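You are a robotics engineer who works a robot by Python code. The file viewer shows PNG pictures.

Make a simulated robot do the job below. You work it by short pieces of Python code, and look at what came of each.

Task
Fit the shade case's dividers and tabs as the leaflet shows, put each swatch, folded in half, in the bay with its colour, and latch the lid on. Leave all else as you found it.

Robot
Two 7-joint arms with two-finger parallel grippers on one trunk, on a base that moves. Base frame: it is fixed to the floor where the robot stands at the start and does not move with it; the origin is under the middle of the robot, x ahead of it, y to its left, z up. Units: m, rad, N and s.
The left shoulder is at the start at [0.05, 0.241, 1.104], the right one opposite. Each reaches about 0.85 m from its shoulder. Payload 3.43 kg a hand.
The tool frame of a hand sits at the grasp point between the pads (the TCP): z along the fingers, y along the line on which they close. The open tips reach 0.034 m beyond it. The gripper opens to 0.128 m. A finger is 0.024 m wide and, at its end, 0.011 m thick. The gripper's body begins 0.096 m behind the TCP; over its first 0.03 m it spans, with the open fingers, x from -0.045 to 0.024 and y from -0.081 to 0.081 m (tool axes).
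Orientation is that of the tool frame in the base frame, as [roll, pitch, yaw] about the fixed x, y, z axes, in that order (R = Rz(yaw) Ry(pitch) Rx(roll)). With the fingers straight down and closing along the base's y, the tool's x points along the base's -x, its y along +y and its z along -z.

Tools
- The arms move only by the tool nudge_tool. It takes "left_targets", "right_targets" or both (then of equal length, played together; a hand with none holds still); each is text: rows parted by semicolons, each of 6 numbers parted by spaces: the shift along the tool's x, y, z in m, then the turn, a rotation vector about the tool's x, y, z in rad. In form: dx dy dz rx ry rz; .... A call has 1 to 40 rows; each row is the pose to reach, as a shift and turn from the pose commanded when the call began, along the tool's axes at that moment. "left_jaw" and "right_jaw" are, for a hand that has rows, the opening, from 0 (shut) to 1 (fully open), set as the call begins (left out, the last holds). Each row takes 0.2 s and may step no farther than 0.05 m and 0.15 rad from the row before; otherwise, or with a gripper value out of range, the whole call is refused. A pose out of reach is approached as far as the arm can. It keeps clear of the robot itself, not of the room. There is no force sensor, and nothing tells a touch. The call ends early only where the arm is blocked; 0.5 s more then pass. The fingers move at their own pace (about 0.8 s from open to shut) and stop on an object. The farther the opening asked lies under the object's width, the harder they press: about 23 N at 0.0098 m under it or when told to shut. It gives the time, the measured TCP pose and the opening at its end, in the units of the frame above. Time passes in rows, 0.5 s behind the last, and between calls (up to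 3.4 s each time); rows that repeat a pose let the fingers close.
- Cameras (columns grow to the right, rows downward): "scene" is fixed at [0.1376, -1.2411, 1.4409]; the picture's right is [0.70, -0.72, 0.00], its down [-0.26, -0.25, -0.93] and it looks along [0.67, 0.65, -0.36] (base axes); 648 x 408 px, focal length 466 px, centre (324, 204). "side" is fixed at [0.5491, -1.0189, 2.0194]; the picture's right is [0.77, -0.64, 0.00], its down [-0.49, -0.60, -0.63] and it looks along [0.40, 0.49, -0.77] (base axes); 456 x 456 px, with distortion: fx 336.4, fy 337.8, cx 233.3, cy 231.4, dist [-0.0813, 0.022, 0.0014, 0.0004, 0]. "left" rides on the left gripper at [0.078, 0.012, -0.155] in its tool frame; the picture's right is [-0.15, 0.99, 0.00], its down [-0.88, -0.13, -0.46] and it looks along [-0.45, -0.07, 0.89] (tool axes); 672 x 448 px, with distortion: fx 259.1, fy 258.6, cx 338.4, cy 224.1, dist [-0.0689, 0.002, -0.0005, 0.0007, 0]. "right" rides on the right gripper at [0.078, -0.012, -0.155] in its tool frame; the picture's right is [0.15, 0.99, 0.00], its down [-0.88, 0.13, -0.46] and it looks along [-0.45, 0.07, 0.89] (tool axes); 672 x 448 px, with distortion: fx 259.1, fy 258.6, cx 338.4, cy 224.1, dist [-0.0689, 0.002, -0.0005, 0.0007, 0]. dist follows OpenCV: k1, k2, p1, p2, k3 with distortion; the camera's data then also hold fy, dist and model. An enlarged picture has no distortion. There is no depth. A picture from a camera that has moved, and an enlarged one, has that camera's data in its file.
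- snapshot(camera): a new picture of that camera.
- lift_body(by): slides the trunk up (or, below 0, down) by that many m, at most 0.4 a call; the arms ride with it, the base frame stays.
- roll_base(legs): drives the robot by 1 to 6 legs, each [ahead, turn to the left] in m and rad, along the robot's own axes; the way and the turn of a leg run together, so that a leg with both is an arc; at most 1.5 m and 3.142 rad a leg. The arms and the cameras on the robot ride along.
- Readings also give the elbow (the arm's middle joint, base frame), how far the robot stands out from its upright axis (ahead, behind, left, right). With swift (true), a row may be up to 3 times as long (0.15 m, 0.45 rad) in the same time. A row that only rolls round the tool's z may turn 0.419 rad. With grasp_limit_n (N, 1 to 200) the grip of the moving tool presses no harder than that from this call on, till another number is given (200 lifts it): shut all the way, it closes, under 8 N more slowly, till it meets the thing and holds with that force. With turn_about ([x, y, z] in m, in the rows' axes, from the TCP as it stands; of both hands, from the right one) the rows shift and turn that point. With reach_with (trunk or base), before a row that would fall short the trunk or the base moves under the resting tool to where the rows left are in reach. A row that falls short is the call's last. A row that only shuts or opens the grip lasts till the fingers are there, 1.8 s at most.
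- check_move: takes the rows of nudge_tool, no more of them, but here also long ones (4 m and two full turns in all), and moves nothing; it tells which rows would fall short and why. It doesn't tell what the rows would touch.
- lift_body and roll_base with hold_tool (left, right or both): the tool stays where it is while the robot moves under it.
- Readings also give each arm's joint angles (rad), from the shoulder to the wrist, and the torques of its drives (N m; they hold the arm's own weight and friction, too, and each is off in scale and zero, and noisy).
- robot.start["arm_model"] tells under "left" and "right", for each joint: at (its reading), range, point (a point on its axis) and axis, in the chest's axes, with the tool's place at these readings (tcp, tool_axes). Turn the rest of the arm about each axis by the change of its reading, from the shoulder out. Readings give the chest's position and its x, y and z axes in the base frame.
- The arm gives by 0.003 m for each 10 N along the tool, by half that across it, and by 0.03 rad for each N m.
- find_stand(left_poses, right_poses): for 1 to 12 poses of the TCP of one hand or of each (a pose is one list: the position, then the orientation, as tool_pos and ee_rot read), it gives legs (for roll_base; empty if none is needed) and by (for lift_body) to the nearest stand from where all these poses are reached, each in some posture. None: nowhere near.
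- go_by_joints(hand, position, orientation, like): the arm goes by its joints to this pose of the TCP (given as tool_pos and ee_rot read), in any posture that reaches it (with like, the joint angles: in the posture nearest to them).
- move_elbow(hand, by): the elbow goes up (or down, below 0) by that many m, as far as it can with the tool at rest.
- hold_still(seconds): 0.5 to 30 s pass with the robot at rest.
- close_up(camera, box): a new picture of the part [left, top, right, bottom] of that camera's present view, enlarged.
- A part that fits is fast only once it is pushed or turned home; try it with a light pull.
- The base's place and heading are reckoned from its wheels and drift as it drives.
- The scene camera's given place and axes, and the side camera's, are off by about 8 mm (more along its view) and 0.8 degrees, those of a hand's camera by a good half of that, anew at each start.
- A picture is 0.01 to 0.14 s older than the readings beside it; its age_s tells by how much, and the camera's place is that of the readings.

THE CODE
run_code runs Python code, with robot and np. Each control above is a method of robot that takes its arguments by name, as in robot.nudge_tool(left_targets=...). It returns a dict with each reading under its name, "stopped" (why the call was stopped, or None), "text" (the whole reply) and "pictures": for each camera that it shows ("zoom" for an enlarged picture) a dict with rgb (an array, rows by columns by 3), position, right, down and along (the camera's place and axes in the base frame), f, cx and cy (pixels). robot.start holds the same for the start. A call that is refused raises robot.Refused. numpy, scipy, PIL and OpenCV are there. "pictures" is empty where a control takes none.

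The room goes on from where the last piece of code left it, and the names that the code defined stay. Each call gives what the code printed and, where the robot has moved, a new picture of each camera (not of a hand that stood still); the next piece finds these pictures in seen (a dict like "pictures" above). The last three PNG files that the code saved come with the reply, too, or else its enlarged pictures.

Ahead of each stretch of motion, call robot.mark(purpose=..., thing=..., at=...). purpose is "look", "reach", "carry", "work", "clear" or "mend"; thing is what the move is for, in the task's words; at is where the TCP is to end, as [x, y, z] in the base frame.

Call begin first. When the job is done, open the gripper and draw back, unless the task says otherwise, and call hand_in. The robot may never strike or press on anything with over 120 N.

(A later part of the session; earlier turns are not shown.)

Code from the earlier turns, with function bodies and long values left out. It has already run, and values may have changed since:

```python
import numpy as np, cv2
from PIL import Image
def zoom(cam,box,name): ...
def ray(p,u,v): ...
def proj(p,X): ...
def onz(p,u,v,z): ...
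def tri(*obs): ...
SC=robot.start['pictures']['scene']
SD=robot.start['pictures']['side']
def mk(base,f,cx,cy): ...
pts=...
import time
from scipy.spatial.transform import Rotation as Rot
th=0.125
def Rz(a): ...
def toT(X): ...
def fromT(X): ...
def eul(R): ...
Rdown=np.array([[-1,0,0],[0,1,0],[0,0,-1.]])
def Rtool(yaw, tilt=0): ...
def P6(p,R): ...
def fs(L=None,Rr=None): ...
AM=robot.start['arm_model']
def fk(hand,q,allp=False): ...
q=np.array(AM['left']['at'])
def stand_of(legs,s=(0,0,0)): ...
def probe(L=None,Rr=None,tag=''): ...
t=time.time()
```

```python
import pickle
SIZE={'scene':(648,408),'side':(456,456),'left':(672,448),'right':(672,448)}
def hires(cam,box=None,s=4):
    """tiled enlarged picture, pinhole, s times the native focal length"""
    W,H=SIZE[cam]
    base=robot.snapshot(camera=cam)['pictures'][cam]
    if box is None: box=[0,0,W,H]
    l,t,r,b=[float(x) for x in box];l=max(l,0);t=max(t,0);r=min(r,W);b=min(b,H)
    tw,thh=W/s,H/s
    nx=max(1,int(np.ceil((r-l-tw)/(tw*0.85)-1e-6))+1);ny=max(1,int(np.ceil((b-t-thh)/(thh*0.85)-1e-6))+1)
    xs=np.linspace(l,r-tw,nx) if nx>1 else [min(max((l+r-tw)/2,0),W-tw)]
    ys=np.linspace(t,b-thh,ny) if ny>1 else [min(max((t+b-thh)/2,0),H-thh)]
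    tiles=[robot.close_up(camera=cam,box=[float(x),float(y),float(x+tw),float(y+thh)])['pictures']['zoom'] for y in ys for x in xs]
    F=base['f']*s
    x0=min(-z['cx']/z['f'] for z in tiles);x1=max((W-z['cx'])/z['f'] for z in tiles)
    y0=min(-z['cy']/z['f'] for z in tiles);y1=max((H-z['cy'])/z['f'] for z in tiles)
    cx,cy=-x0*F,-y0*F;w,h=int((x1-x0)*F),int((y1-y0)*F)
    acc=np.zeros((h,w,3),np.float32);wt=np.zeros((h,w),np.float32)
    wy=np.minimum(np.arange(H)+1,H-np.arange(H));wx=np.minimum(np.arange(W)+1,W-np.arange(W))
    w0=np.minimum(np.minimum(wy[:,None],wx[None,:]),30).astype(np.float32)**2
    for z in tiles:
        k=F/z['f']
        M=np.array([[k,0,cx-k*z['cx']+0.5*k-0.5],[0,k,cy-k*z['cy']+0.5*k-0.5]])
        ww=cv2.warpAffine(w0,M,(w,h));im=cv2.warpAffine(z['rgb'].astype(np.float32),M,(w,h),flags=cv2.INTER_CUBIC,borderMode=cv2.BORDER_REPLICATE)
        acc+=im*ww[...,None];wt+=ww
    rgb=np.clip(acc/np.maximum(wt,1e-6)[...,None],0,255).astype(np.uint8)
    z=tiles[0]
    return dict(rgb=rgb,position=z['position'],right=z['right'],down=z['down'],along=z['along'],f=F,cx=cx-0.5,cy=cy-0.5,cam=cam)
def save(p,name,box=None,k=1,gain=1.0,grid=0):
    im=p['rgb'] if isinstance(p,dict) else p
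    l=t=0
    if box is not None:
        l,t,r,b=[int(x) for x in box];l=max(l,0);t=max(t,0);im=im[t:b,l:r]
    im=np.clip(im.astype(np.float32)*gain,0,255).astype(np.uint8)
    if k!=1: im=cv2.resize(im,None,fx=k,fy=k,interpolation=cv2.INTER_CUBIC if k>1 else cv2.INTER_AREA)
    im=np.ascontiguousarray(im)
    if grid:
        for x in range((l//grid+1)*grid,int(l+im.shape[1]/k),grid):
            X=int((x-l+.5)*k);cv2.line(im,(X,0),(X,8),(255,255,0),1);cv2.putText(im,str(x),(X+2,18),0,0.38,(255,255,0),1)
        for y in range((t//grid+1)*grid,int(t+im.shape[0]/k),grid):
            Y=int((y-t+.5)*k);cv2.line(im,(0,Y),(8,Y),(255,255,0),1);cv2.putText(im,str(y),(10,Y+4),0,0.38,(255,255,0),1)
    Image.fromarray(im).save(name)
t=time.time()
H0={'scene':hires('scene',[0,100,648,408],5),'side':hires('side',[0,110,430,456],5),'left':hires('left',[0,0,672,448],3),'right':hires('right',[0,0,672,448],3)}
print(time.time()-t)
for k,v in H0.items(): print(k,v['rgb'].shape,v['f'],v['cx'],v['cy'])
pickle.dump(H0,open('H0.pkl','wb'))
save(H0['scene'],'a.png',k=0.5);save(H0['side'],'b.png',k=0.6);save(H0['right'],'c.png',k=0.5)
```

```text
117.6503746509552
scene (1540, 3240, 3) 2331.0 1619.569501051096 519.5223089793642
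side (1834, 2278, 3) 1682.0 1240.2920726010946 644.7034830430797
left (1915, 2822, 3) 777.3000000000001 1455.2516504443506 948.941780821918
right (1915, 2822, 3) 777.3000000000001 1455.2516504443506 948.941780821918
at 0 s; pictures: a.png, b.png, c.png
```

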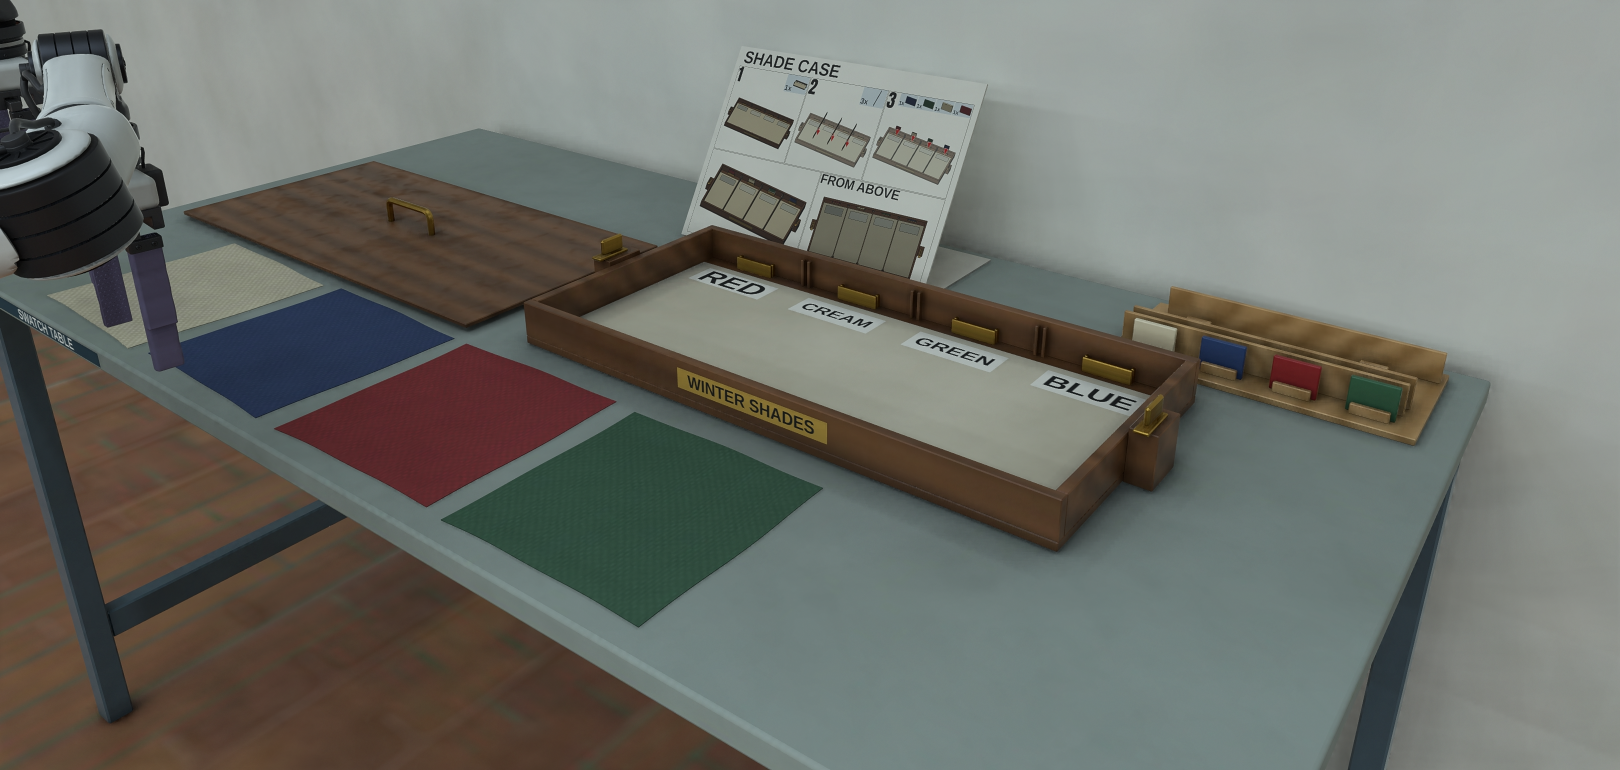

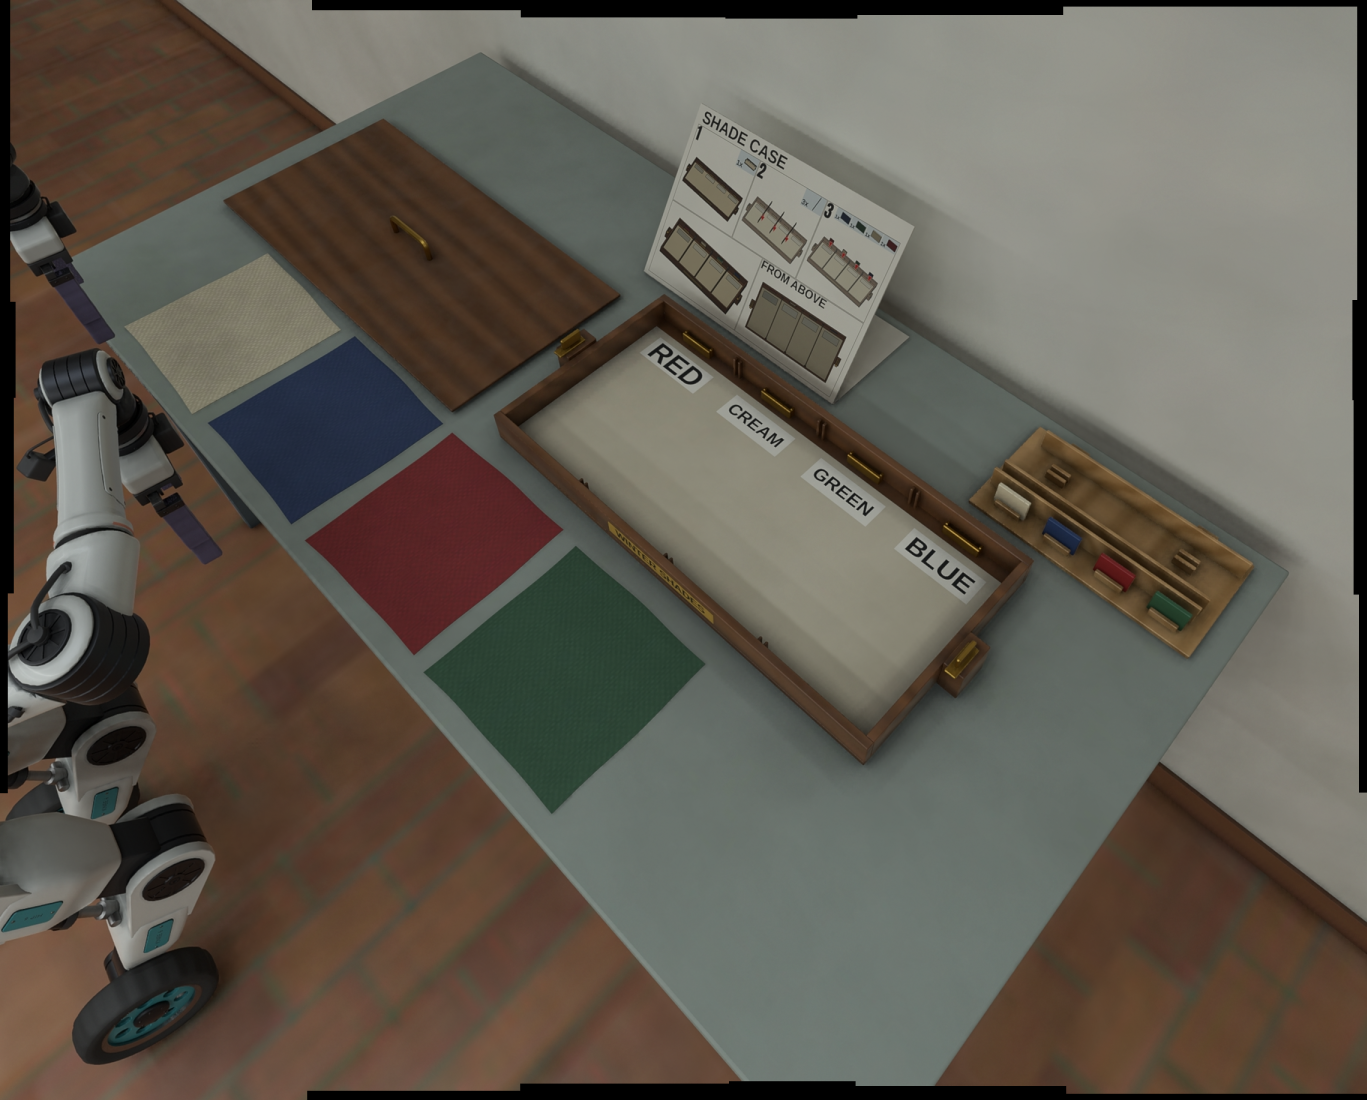

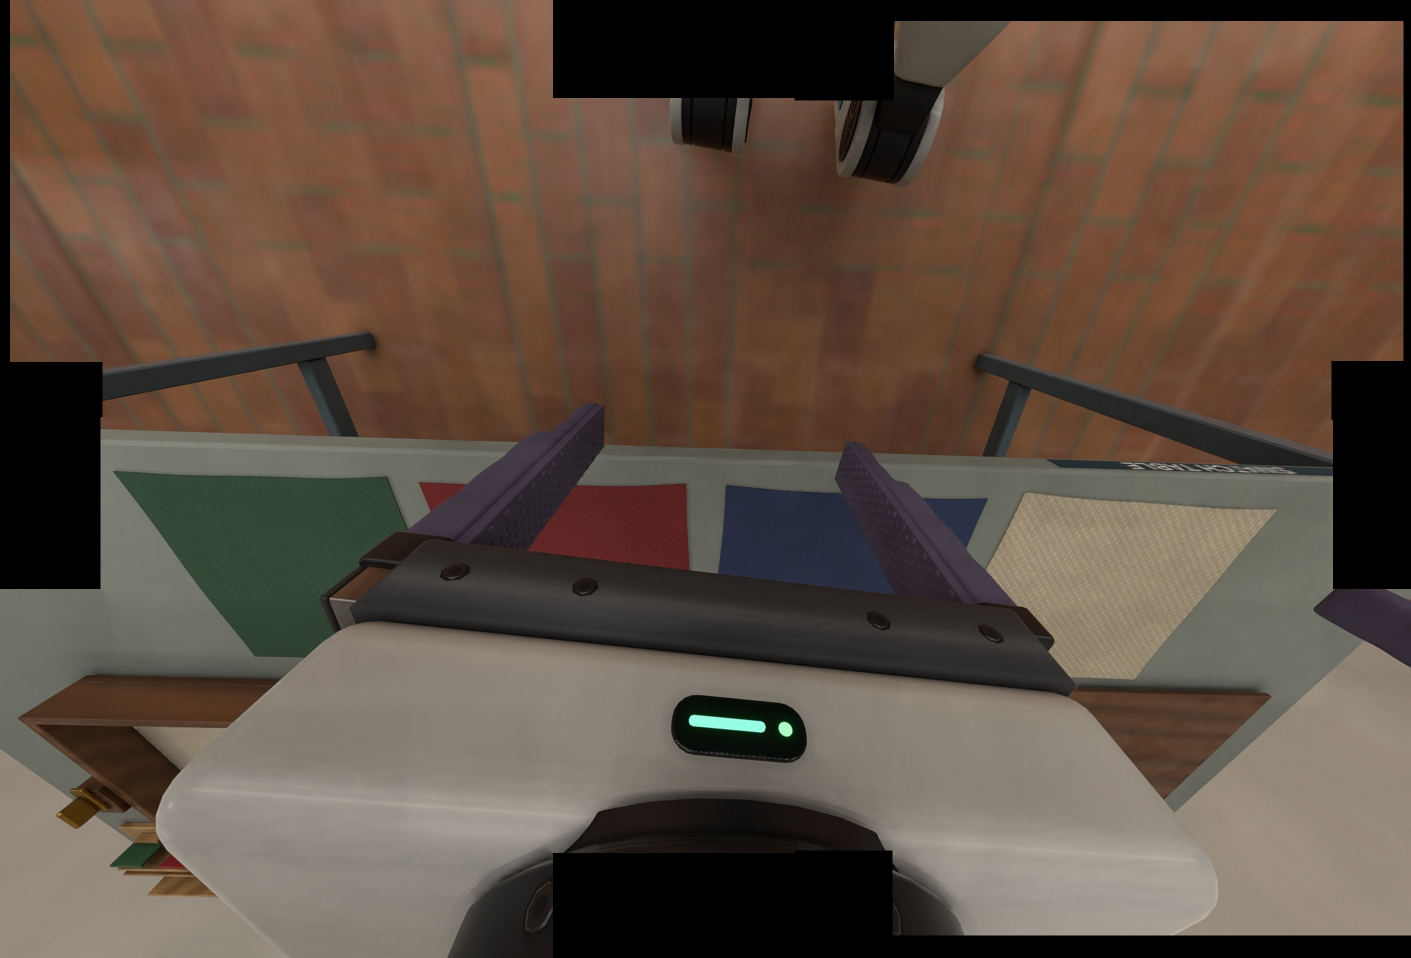

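```python
save(H0['left'],'a.png',k=0.5)
save(H0['side'],'b.png',box=[1590,690,2160,1120],k=2,gain=1.4,grid=50)
save(H0['scene'],'c.png',box=[2220,540,3000,920],k=1.6,gain=1.4,grid=50)
```

```text
at 0 s; pictures: a.png, b.png, c.png
```

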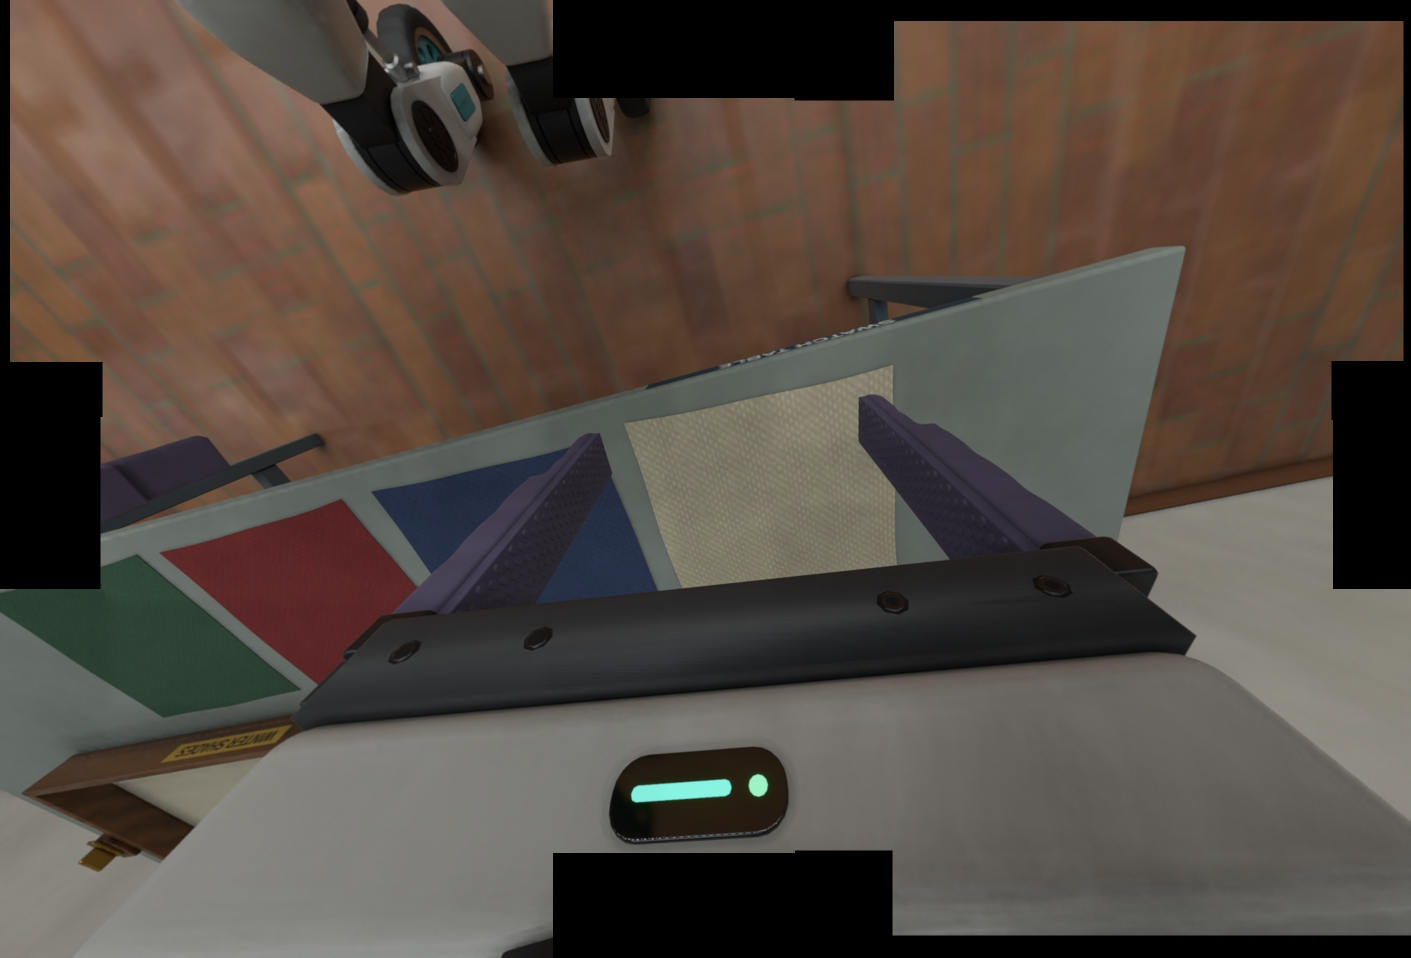

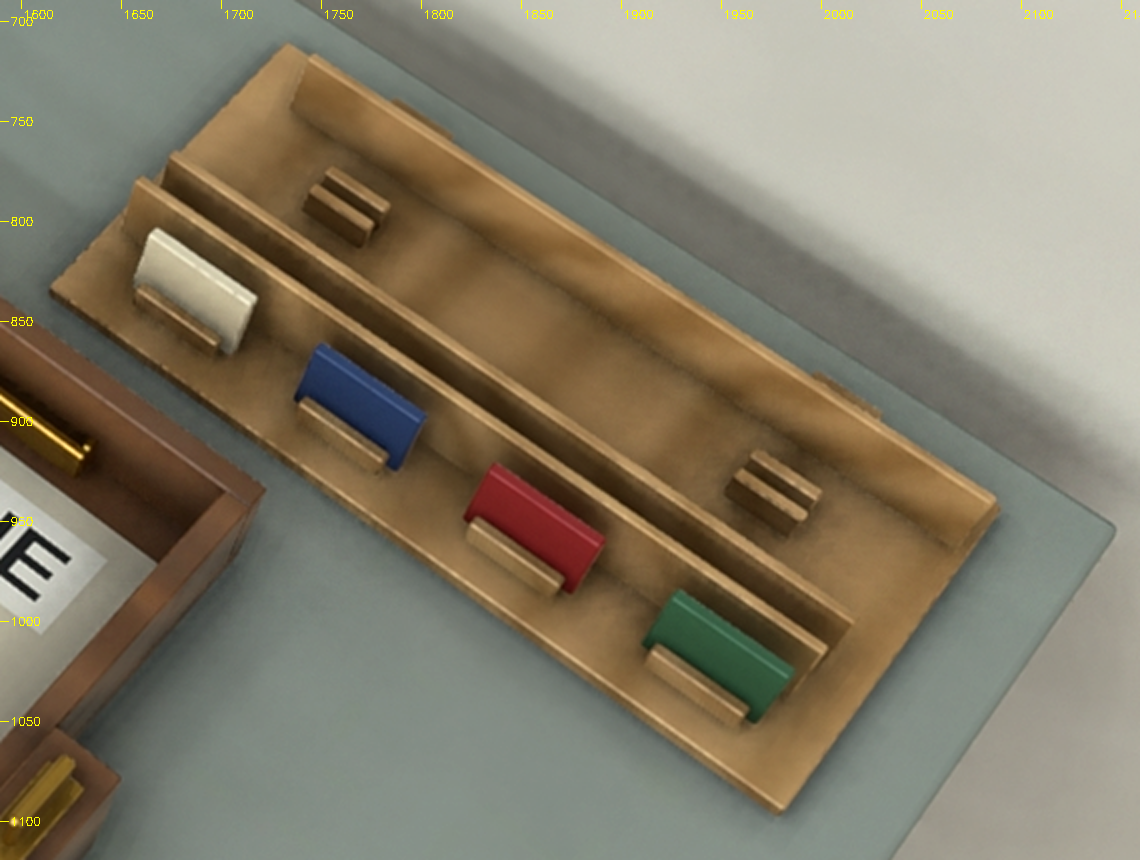

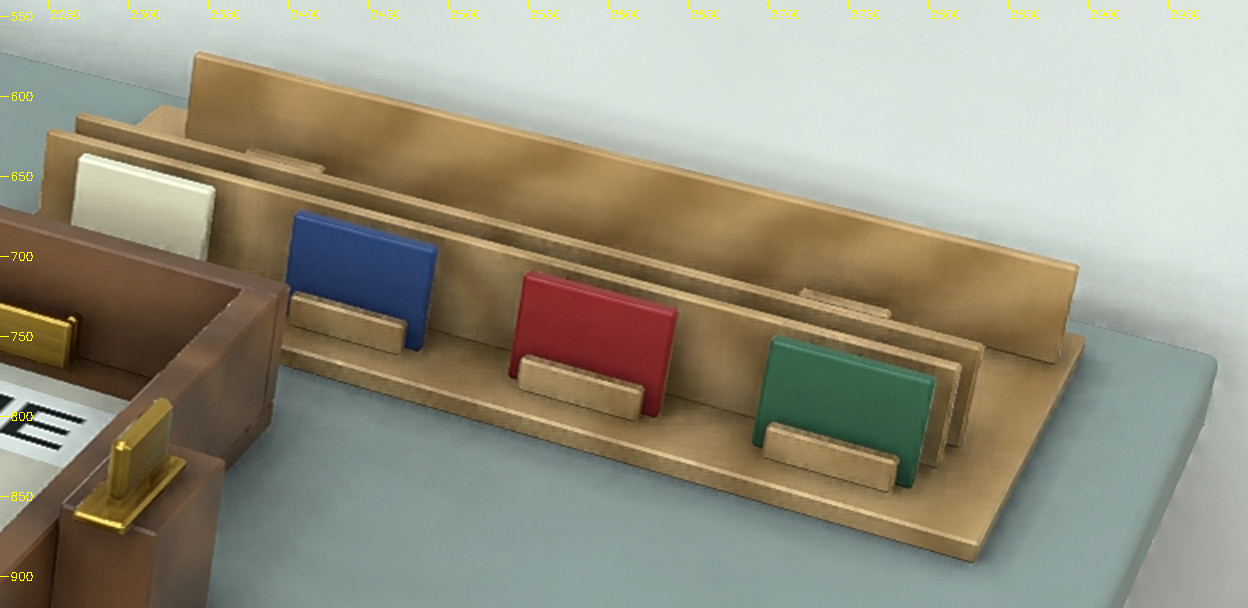

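```python
from scipy.optimize import least_squares
ob={'scene':dict(gFR=(639,627),gBR=(823,488),gBL=(635,412),gFL=(441,520),rFR=(426,507),rBR=(616,402),rBL=(466,344),rFL=(274,429),bFR=(257,417),bBR=(454,339),bBL=(341,289),cFR=(132,347),cBR=(323,286),cBL=(235,244),cFL=(47,296),
 lFL=(184,212),lBL=(373,162),lBR=(657,245),lFR=(468,324),kFL=(525,301),kBL=(713,226),kBR=(1200,361),kFR=(1064,501),kFRb=(1058,551),tBL=(481,128),tBR=(1490,381),pTL=(741,46),pTR=(988,84),pB=(990,259),d3L=(1171,288),d3R=(1446,353),rkFR=(1416,439)),
'side':dict(gFR=(553,813),gBR=(705,664),gBL=(576,546),gFL=(424,672),rFR=(414,655),rBR=(563,530),rBL=(452,433),rFL=(305,540),bFR=(291,523),bBR=(443,424),bBL=(355,336),bFL=(208,423),cFR=(192,413),cBR=(341,330),cBL=(268,254),cFL=(125,327),
 lFL=(223,200),lBL=(384,119),lBR=(621,296),lFR=(453,409),kFL=(495,415),kBL=(665,295),kBR=(1033,562),kFR=(869,748),kFRb=(865,764),tBL=(481,52),tBR=(1289,572),pTL=(701,104),pTR=(914,227),pB=(909,337),d3L=(1047,431),d3R=(1253,563),rkFR=(1189,656)),
'right':dict(gFR=(114,471),gFL=(387,477),gBR=(255,656),rFR=(419,482),rFL=(686,484),bFR=(726,485),bFL=(988,499),cFR=(1025,493),cFL=(1277,510),cBL=(1134,679),lFL=(1271,696),kFR=(19,718),kFRb=(88,676)),
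'left':dict(gFL=(137,555),gBL=(300,689),gBR=(163,717),rFR=(160,552),rFL=(342,499),bFR=(372,491),cFR=(625,423),cFL=(893,365),kFR=(24,793),kFRb=(78,754))}
ks={'scene':0.5,'side':0.6,'right':0.5,'left':0.5}
OB=[(c,n,(u+.5)/ks[c]-.5,(v+.5)/ks[c]-.5) for c in ob for n,(u,v) in ob[c].items()]
def camR(p):
    M=np.stack([p['right'],p['down'],p['along']],1);U,_,Vt=np.linalg.svd(M);return U@Vt
def adj(p,d):
    R=camR(p);R2=R@Rot.from_rotvec(d[3:]).as_matrix()
    q=dict(p);q['position']=np.array(p['position'])+R@d[:3];q['right'],q['down'],q['along']=R2.T
    return q
names=sorted({o[1] for o in OB});cams=['scene','side','right','left']
X0=np.array([tri(*[(H0[c],u,v) for c,m,u,v in OB if m==n])[0] for n in names])
sw=[i for i,n in enumerate(names) if n[0] in 'grbc' and len(n)==3]
def res(x):
    D=x[:24].reshape(4,6);X=x[24:].reshape(-1,3);r=[]
    P={c:adj(H0[c],D[i]) for i,c in enumerate(cams)}
    for c,n,u,v in OB: r+=list((proj(P[c],X[names.index(n)])[0]-[u,v])/2.0)
    for i,c in enumerate(cams):
        k=1 if i<2 else 0.55
        r+=list(D[i,:3]/(k*np.array([0.005,0.005,0.008])))+list(D[i,3:]/(k*0.009))
    g=lambda n:X[names.index(n)]
    r+=list((X[sw,2]-X[sw,2].mean())/0.002)
    for grp in (['kFL','kBL','kBR','kFR'],['lFL','lBL','lBR','lFR'],['tBL','tBR'],['pTL','pTR'],['d3L','d3R']):
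        z=np.array([g(n)[2] for n in grp]);r+=list((z-z.mean())/0.001)
    return np.array(r)
s=least_squares(res,np.r_[np.zeros(24),X0.ravel()],loss='soft_l1')
D0=s.x[:24].reshape(4,6);X=s.x[24:].reshape(-1,3);print(D0,np.sqrt(np.mean(s.fun**2)))
W0={n:X[i] for i,n in enumerate(names)}
e=W0['tBL']-W0['tBR'];print('table angle',np.arctan2(-e[0],e[1]))
e=W0['kFL']-W0['kFR']+W0['kBL']-W0['kBR'];print('case angle',np.arctan2(-e[0],e[1]))
for n in names: print(n,W0[n],toT(W0[n]))
DC={c:D0[i] for i,c in enumerate(cams)}
```

```text
[[-0.0013  0.0002  0.0115 -0.0125  0.0102  0.0028]
 [ 0.0008  0.0006 -0.0156  0.0004 -0.0015 -0.0016]
 [ 0.0003 -0.0015 -0.0046  0.0033  0.0022 -0.0051]
 [ 0.0001  0.0014  0.0066 -0.0033  0.0001 -0.0007]] 0.44588008778657207
table angle 0.11526640000985641
case angle 0.11585795994626934
bBL [0.7559 0.2251 0.8174] [0.7781 0.1291 0.8174]
bBR [ 0.7786 -0.0257  0.8177] [ 0.7693 -0.1226  0.8177]
bFL [0.5058 0.202  0.8179] [0.527  0.1374 0.8179]
bFR [ 0.5291 -0.0476  0.8181] [ 0.5191 -0.1132  0.8181]
cBL [0.7256 0.5015 0.8178] [0.7825 0.4071 0.8178]
cBR [0.7439 0.2523 0.8174] [0.7695 0.1576 0.8174]
cFL [0.4751 0.4849 0.8174] [0.5318 0.4218 0.8174]
cFR [0.4946 0.2338 0.8181] [0.5199 0.1703 0.8181]
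d3L [ 1.4389 -0.6286  0.8609] [ 1.3493 -0.8031  0.8609]
d3R [ 1.4786 -0.9401  0.8612] [ 1.3499 -1.1172  0.8612]
gBL [ 0.8167 -0.3312  0.8184] [ 0.7691 -0.4305  0.8184]
gBR [ 0.8486 -0.5788  0.818 ] [ 0.7698 -0.6801  0.818 ]
gFL [ 0.5679 -0.361   0.8177] [ 0.5185 -0.429   0.8177]
gFR [ 0.6001 -0.6097  0.8173] [ 0.5195 -0.6798  0.8173]
kBL [ 1.1709 -0.065   0.8719] [ 1.1537 -0.2105  0.8719]
kBR [ 1.2504 -0.7595  0.8718] [ 1.146  -0.9094  0.8718]
kFL [ 0.8352 -0.1027  0.8723] [ 0.8159 -0.206   0.8723]
kFR [ 0.9176 -0.7991  0.8715] [ 0.8108 -0.9073  0.8715]
kFRb [ 0.918  -0.7982  0.8186] [ 0.8113 -0.9064  0.8186]
lBL [1.0549 0.7142 0.828 ] [1.1357 0.5771 0.828 ]
lBR [1.1364 0.0187 0.8284] [ 1.1299 -0.1232  0.8284]
lFL [0.7181 0.6743 0.828 ] [0.7966 0.5795 0.828 ]
lFR [ 0.8027 -0.0192  0.828 ] [ 0.7941 -0.1191  0.828 ]
pB [ 1.4459 -0.3491  0.821 ] [ 1.3911 -0.5266  0.821 ]
pTL [1.3511 0.0622 1.0836] [ 1.3484 -0.1068  1.0836]
pTR [ 1.4043 -0.3559  1.0836] [ 1.3489 -0.5282  1.0836]
rBL [ 0.7809 -0.0495  0.8179] [ 0.7686 -0.1464  0.8179]
rBR [ 0.8171 -0.2975  0.8178] [ 0.7737 -0.3971  0.8178]
rFL [ 0.533  -0.0847  0.8177] [ 0.5183 -0.1505  0.8177]
rFR [ 0.5688 -0.3323  0.8177] [ 0.5229 -0.4007  0.8177]
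rkFR [ 1.327  -0.9633  0.8255] [ 1.1965 -1.1212  0.8255]
tBL [1.3321 0.8132 0.817 ] [1.4231 0.6408 0.817 ]
tBR [ 1.5393 -0.9766  0.817 ] [ 1.4055 -1.1609  0.817 ]
at 0 s; pictures: none, as the robot has not moved
```

```python
th=0.1155
for n in names: print(n,toT(W0[n]),end='; ')
S0=adj(H0['scene'],DC['scene']);E0=adj(H0['side'],DC['side']);L0=adj(H0['left'],DC['left']);R0=adj(H0['right'],DC['right'])
def pk(box,k,u,v): return (box[0]+(u+.5)/k-.5,box[1]+(v+.5)/k-.5)
bs=[2220,540];bd=[1590,690]
rk={'C L':((198,53),(312,57)),'C R':((1078,265),(996,499)),'B L':((80,115),(176,154)),'B R':((983,345),(851,622)),'A L':((50,130),(141,180)),'A R':((960,365),(826,650)),
'cream L':((83,155),(156,231)),'cream R':((214,187),(255,298)),'blue L':((298,212),(322,346)),'blue R':((437,246),(425,416)),'red L':((529,273),(496,466)),'red R':((677,310),(603,540)),'green L':((777,338),(680,593)),'green R':((936,377),(793,672)),
'hold2 back L':((802,290),(757,453)),'hold2 back R':((890,311),(822,493)),'rack BL':((161,105),(289,44)),'rack BR':((1085,337),(1000,512)),'rack FR':((975,545),(781,808)),'g block L':((769,424),(654,648)),'g block R':((897,457),(748,712))}
print()
for k,(a,b) in rk.items():
    X,e=tri((S0,*pk(bs,1.6,*a)),(E0,*pk(bd,2,*b)));print(k,toT(X),e)
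print('table FL',toT(onz(L0,1185*2,249*2,0.816)),'edge',toT(onz(L0,500*2,432*2,0.816)),toT(onz(R0,200*2,444*2,0.816)),toT(onz(R0,750*2,459*2,0.816)))
print('leg R',toT(onz(R0,372*2,341*2,0.0)),'leg L',toT(onz(R0,980*2,362*2,0.0)))
print('skirt',toT(onz(E0,1250/.6,862/.6,0.0)),toT(onz(E0,250/.6,78/.6,0.0)))
save(H0['scene'],'a.png',box=[1780,550,2440,1010],k=2,gain=1.5,grid=50)
save(H0['side'],'b.png',box=[1230,700,1750,1290],k=2,gain=1.5,grid=50)
save(H0['scene'],'c.png',box=[1130,420,1800,700],k=2,gain=1.5,grid=50)
```

```text
bBL [0.7768 0.1365 0.8174]; bBR [ 0.7705 -0.1152  0.8177]; bFL [0.5257 0.1424 0.8179]; bFR [ 0.5201 -0.1082  0.8181]; cBL [0.7786 0.4145 0.8178]; cBR [0.768  0.1649 0.8174]; cFL [0.5278 0.4269 0.8174]; cFR [0.5182 0.1753 0.8181]; d3L [ 1.3569 -0.7903  0.8609]; d3R [ 1.3604 -1.1043  0.8612]; gBL [ 0.7731 -0.4231  0.8184]; gBR [ 0.7763 -0.6728  0.818 ]; gFL [ 0.5225 -0.424   0.8177]; gFR [ 0.5259 -0.6748  0.8173]; kBL [ 1.1556 -0.1995  0.8719]; kBR [ 1.1545 -0.8985  0.8718]; kFL [ 0.8178 -0.1982  0.8723]; kFR [ 0.8194 -0.8995  0.8715]; kFRb [ 0.8199 -0.8987  0.8186]; lBL [1.1301 0.5879 0.828 ]; lBR [ 1.131  -0.1124  0.8284]; lFL [0.791  0.5871 0.828 ]; lFR [ 0.7952 -0.1116  0.828 ]; pB [ 1.3961 -0.5134  0.821 ]; pTL [ 1.3493 -0.0939  1.0836]; pTR [ 1.3539 -0.5153  1.0836]; rBL [ 0.77   -0.1391  0.8179]; rBR [ 0.7774 -0.3897  0.8178]; rFL [ 0.5197 -0.1455  0.8177]; rFR [ 0.5267 -0.3957  0.8177]; rkFR [ 1.2071 -1.1098  0.8255]; tBL [1.4169 0.6543 0.817 ]; tBR [ 1.4165 -1.1475  0.817 ]; 
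C L [ 1.356  -0.7909  0.8634] [0.0, 0.0]
C R [ 1.3574 -1.1047  0.8635] [0.0002, 0.0002]
B L [ 1.2728 -0.7773  0.8624] [0.0004, 0.0004]
B R [ 1.2679 -1.0906  0.8651] [0.0011, 0.0011]
A L [ 1.2507 -0.7745  0.8633] [0.0005, 0.0005]
A R [ 1.2511 -1.0884  0.8639] [0.0, 0.0]
cream L [ 1.2324 -0.7947  0.8653] [0.0003, 0.0003]
cream R [ 1.2328 -0.8435  0.866 ] [0.0002, 0.0002]
blue L [ 1.2326 -0.8751  0.8651] [0.0005, 0.0005]
blue R [ 1.2329 -0.9235  0.8658] [0.0001, 0.0001]
red L [ 1.2333 -0.9555  0.8647] [0.0004, 0.0004]
red R [ 1.2332 -1.0035  0.8653] [0.0003, 0.0003]
green L [ 1.2336 -1.036   0.8646] [0.0003, 0.0003]
green R [ 1.2327 -1.0842  0.8659] [0.0003, 0.0003]
hold2 back L [ 1.3276 -1.0256  0.8417] [0.0005, 0.0005]
hold2 back R [ 1.3294 -1.0538  0.8414] [0.0, 0.0]
rack BL [ 1.3859 -0.7692  0.8247] [0.0005, 0.0005]
rack BR [ 1.3825 -1.1093  0.8266] [0.0002, 0.0002]
rack FR [ 1.207  -1.1085  0.824 ] [0.0002, 0.0002]
g block L [ 1.2241 -1.0399  0.8378] [0.0, 0.0]
g block R [ 1.2244 -1.0795  0.8385] [0.0002, 0.0002]
table FL [0.496  0.6562 0.816 ] edge [0.4952 0.0537 0.816 ] [ 0.4956 -0.5814  0.816 ] [ 0.4926 -0.0875  0.816 ]
leg R [ 0.539  -1.1037  0.    ] leg L [0.5353 0.6157 0.    ]
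skirt [ 1.4493 -1.4112  0.    ] [1.4304 2.2758 0.    ]
at 0 s; pictures: a.png, b.png, c.png
```

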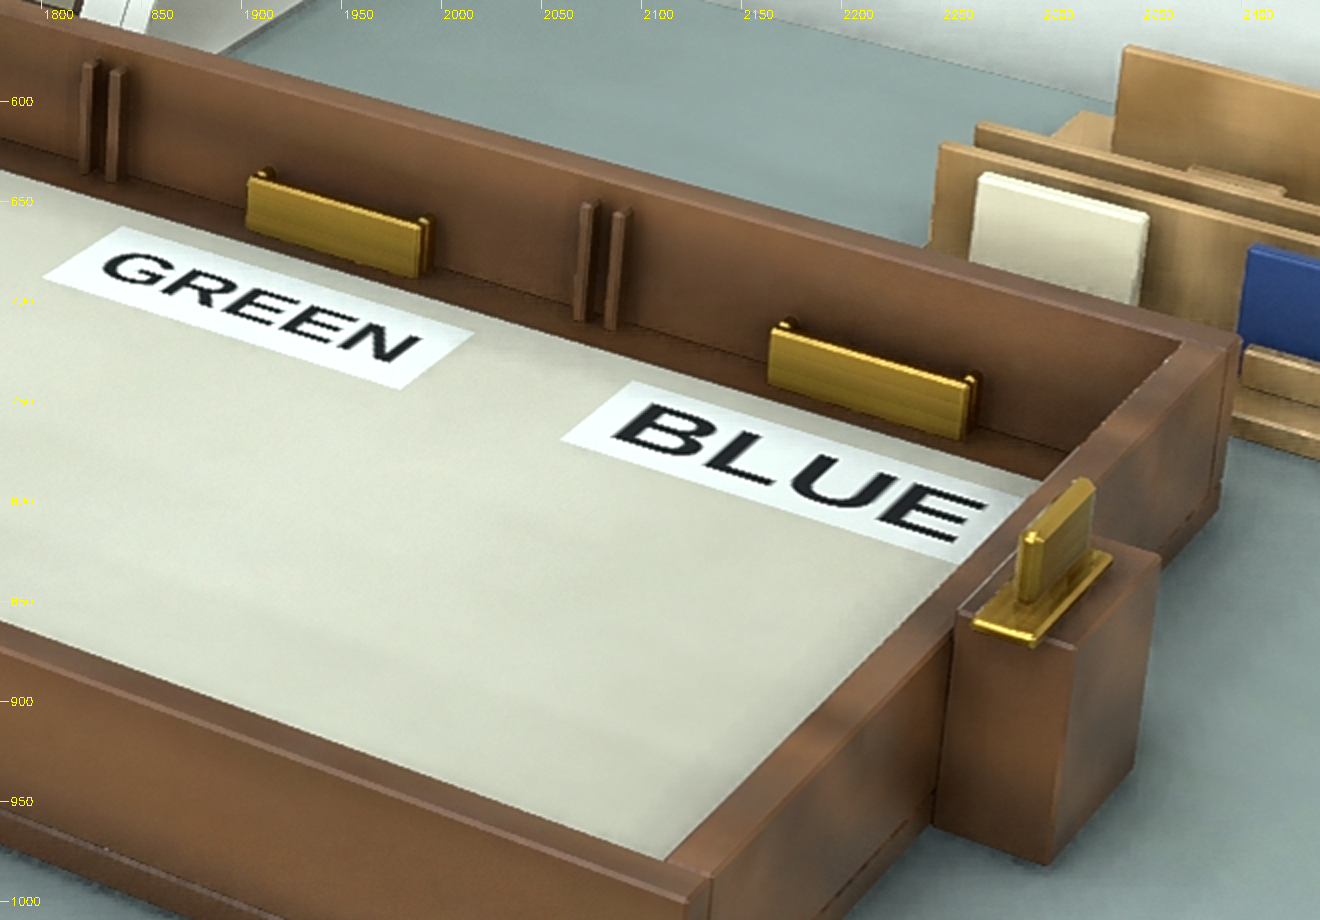

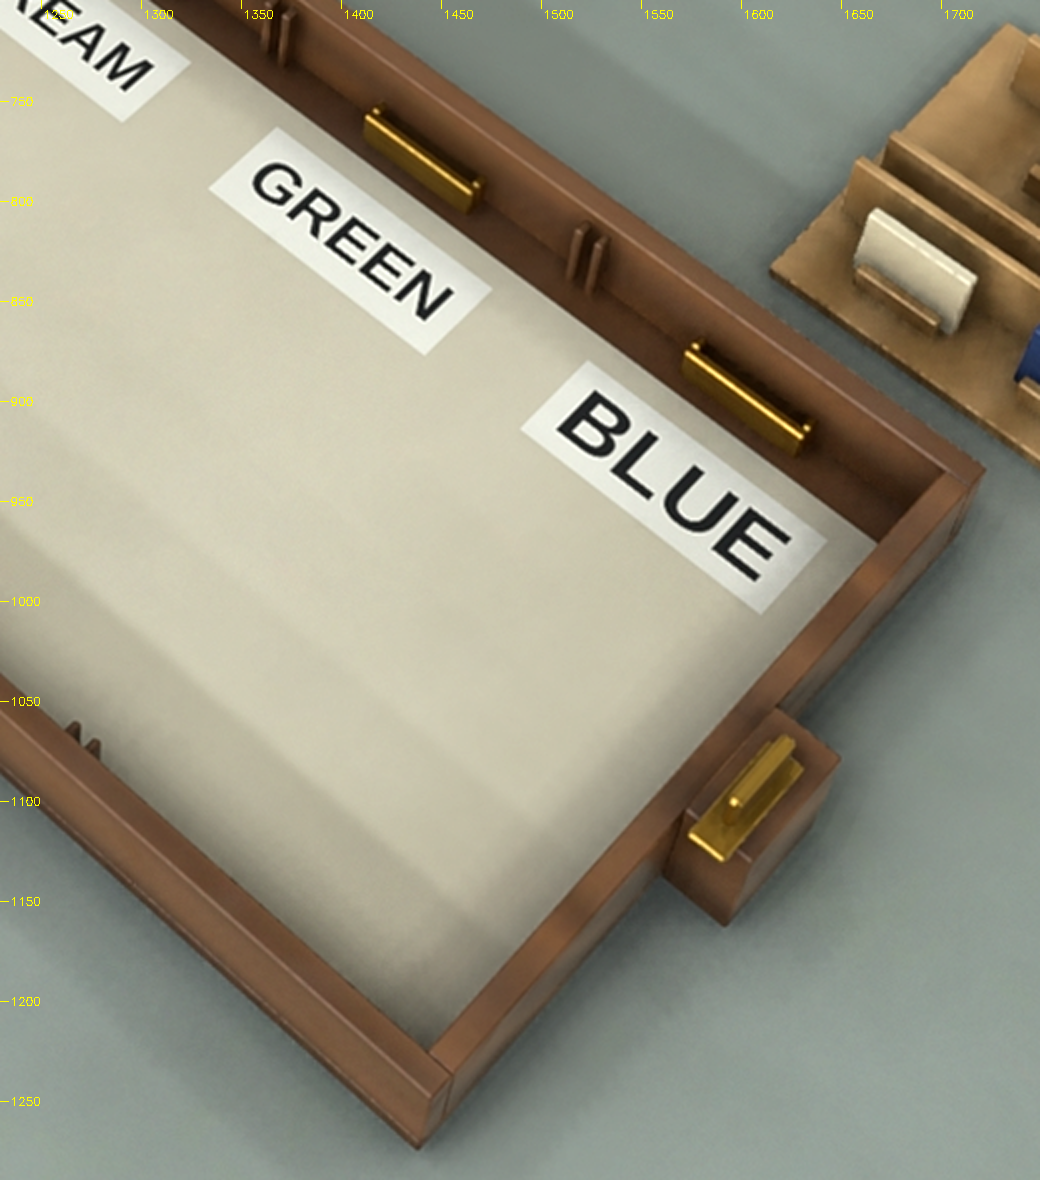

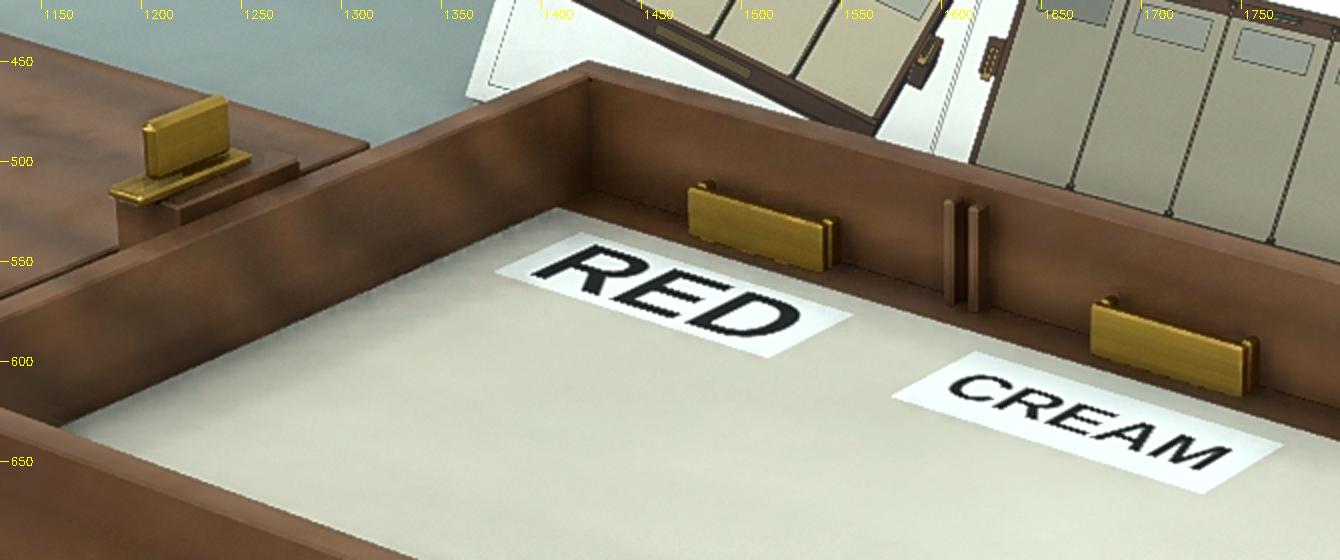

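```python
bs=[1780,550];bd=[1230,700]
ck={'rib3 L top':((589,205),(584,228)),'rib3 R top':((621,213),(601,240)),'rib3 L bot':((579,320),(572,281)),'rib3 R bot':((610,329),(589,293)),
'blue hold TL':((771,328),(684,350)),'blue hold TR':((966,390),(804,437)),'blue hold BR':((962,440),(797,455)),'blue post L':((789,322),(697,344)),'blue post R':((973,376),(808,425)),
'green hold TL':((249,179),(365,117)),'green hold TR':((421,227),(475,195)),
'BLUE lab BL':((632,381),(588,361)),'BLUE lab FL':((561,439),(521,429)),'GREEN BL':((121,226),(277,127)),'GREEN FL':((43,277),(209,188)),'GREEN FR':((401,389),(424,355)),'GREEN BR':((475,332),(492,289)),
'inner BR':((1183,339),(947,471)),'outer BR':((1242,338),(985,468)),'inner FR':((664,860),(429,1052)),
'latch fin F':((1030,535),(735,802)),'latch fin B':((1086,481),(789,738)),'bar FL':((974,624),(690,834)),'bar FR':((1034,642),(723,860)),'bar BR':((1112,558),(803,769)),'post BR':((1160,558),(840,759)),'post FR':((1075,647),(752,860)),'post FR bot':((1048,864),(725,925))}
for k,(a,b) in ck.items():
    X,e=tri((S0,*pk(bs,2,*a)),(E0,*pk(bd,2,*b)));print(k,toT(X),e)
save(H0['side'],'a.png',box=[1850,1150,2278,1700],k=1.5,gain=1.5,grid=50)
save(H0['side'],'b.png',box=[800,470,1250,900],k=2.5,gain=1.5,grid=50)
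save(H0['side'],'c.png',box=[600,320,800,470],k=4,gain=1.5,grid=50)
```

```text
rib3 L top [ 1.141  -0.7125  0.8659] [0.0004, 0.0004]
rib3 R top [ 1.1414 -0.7218  0.8659] [0.0003, 0.0003]
rib3 L bot [ 1.1382 -0.7138  0.8303] [0.0006, 0.0006]
rib3 R bot [ 1.1389 -0.723   0.8299] [0.0001, 0.0001]
blue hold TL [ 1.1336 -0.7737  0.8476] [0.0004, 0.0004]
blue hold TR [ 1.1355 -0.8318  0.8452] [0.0003, 0.0003]
blue hold BR [ 1.1364 -0.8316  0.8293] [0.0001, 0.0001]
blue post L [ 1.1395 -0.7762  0.848 ] [0.0006, 0.0006]
blue post R [ 1.14   -0.8309  0.8475] [0.0004, 0.0004]
green hold TL [ 1.1327 -0.6039  0.8472] [0.0003, 0.0003]
green hold TR [ 1.1335 -0.6631  0.8476] [0.0005, 0.0005]
BLUE lab BL [ 1.1121 -0.7432  0.8302] [0.0001, 0.0001]
BLUE lab FL [ 1.0674 -0.7436  0.8305] [0.0, 0.0]
GREEN BL [ 1.112  -0.5724  0.8303] [0.0001, 0.0001]
GREEN FL [ 1.0676 -0.5727  0.8303] [0.0001, 0.0001]
GREEN FR [ 1.0672 -0.6931  0.8305] [0.0004, 0.0004]
GREEN BR [ 1.1118 -0.693   0.8307] [0.0002, 0.0002]
inner BR [ 1.1443 -0.8866  0.8739] [0.0006, 0.0006]
outer BR [ 1.1569 -0.8973  0.8725] [0.0004, 0.0004]
inner FR [ 0.8281 -0.8875  0.8734] [0.0, 0.0]
latch fin F [ 0.9618 -0.9136  0.9037] [0.0001, 0.0001]
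latch fin B [ 0.9952 -0.9135  0.9036] [0.0004, 0.0004]
bar FL [ 0.9511 -0.9062  0.8823] [0.0002, 0.0002]
bar FR [ 0.9513 -0.9207  0.8824] [0.0003, 0.0003]
bar BR [ 0.999  -0.921   0.8835] [0.0002, 0.0002]
post BR [ 1.0138 -0.9279  0.8792] [0.0002, 0.0002]
post FR [ 0.9598 -0.9277  0.8796] [0.0002, 0.0002]
post FR bot [ 0.9601 -0.9276  0.82  ] [0.0004, 0.0004]
at 0 s; pictures: a.png, b.png, c.png
```

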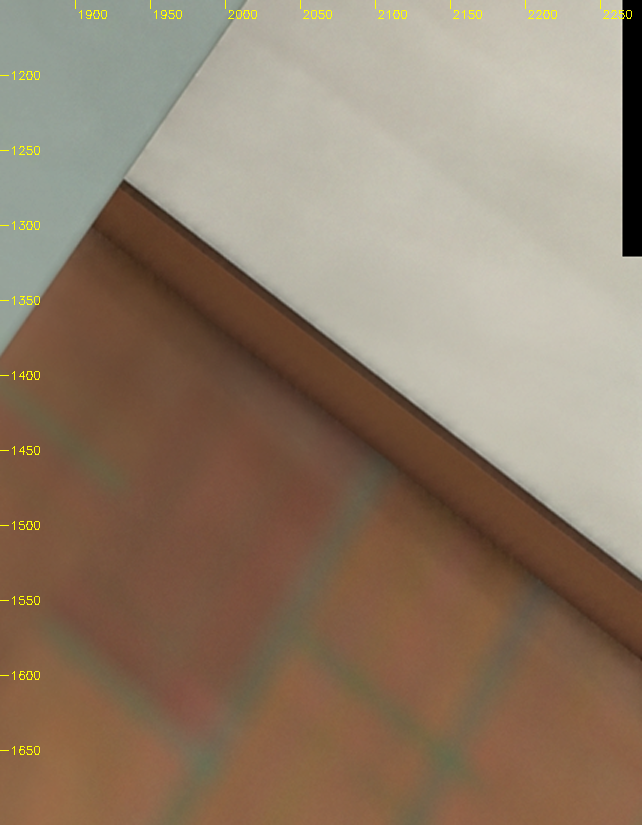

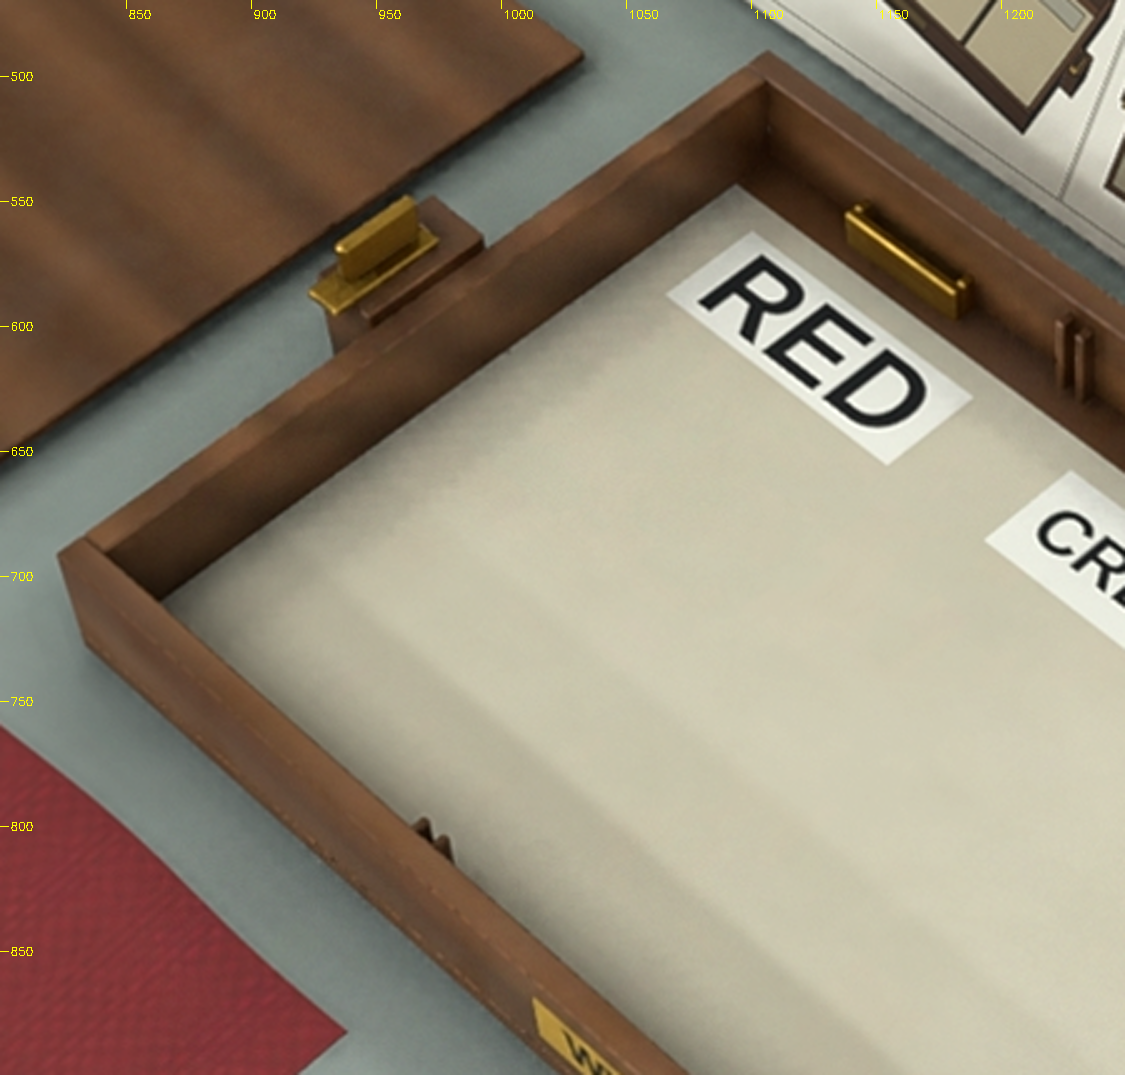

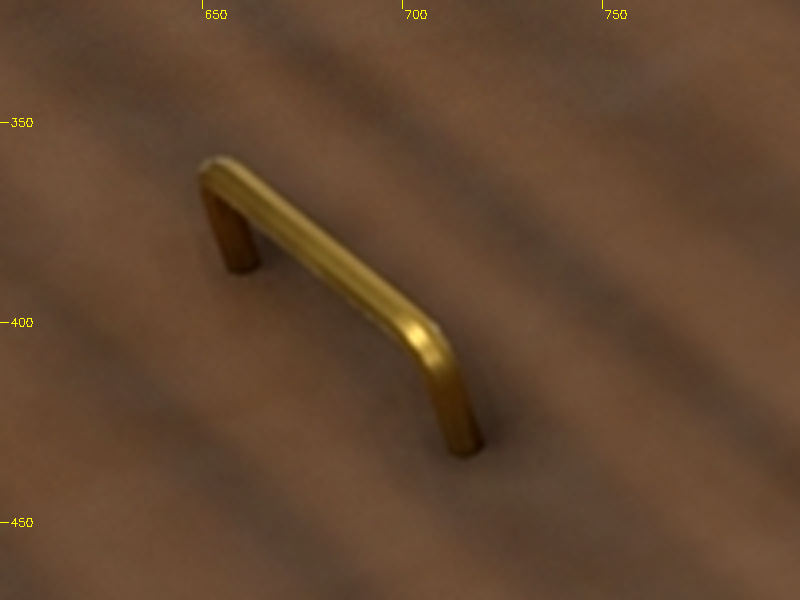

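```python
print('skirt',toT(onz(E0,1910,1302,0.0)),toT(onz(E0,2278,1590,0.0)))
import collections
best=collections.defaultdict(list)
t=time.time()
for v in [-0.7,-0.55,-0.4,-0.25,-0.1,0.05,0.2]:
  for u in [1.08,1.11,1.13,1.15,1.17]:
    for hand in 'LR':
      r=robot.find_stand(**{('left_poses' if hand=='L' else 'right_poses'):[P6(fromT([u,v,0.97]),Rtool(th+(np.pi/2 if hand=='L' else -np.pi/2)))]})
      if r['legs'] is not None:
        s=stand_of(r['legs']);p=toT([s[0],s[1],0]);best[round(s[2]-th,1)].append((round(p[0],3),round(p[1],2),r['by']))
for k in sorted(best): print(k,sorted(set(best[k]))[-4:])
print(time.time()-t)
```

```text
skirt [ 1.4469 -1.1945  0.    ] [ 1.4498 -1.6322  0.    ]
-1.7 [(np.float64(0.272), np.float64(-0.26), 0.1), (np.float64(0.321), np.float64(-0.49), -0.1), (np.float64(0.329), np.float64(-0.42), -0.1), (np.float64(0.333), np.float64(0.26), -0.1)]
-1.2 [(np.float64(0.272), np.float64(-0.26), 0.1), (np.float64(0.298), np.float64(-0.03), -0.1)]
-0.1 [(np.float64(1.015), np.float64(0.94), 0.1)]
1.5 [(np.float64(0.281), np.float64(-0.18), 0.1), (np.float64(0.286), np.float64(-0.79), 0.1), (np.float64(0.289), np.float64(-0.11), 0.1), (np.float64(0.321), np.float64(-0.49), -0.1)]
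20.009614944458008
at 0 s; pictures: scene, side
```

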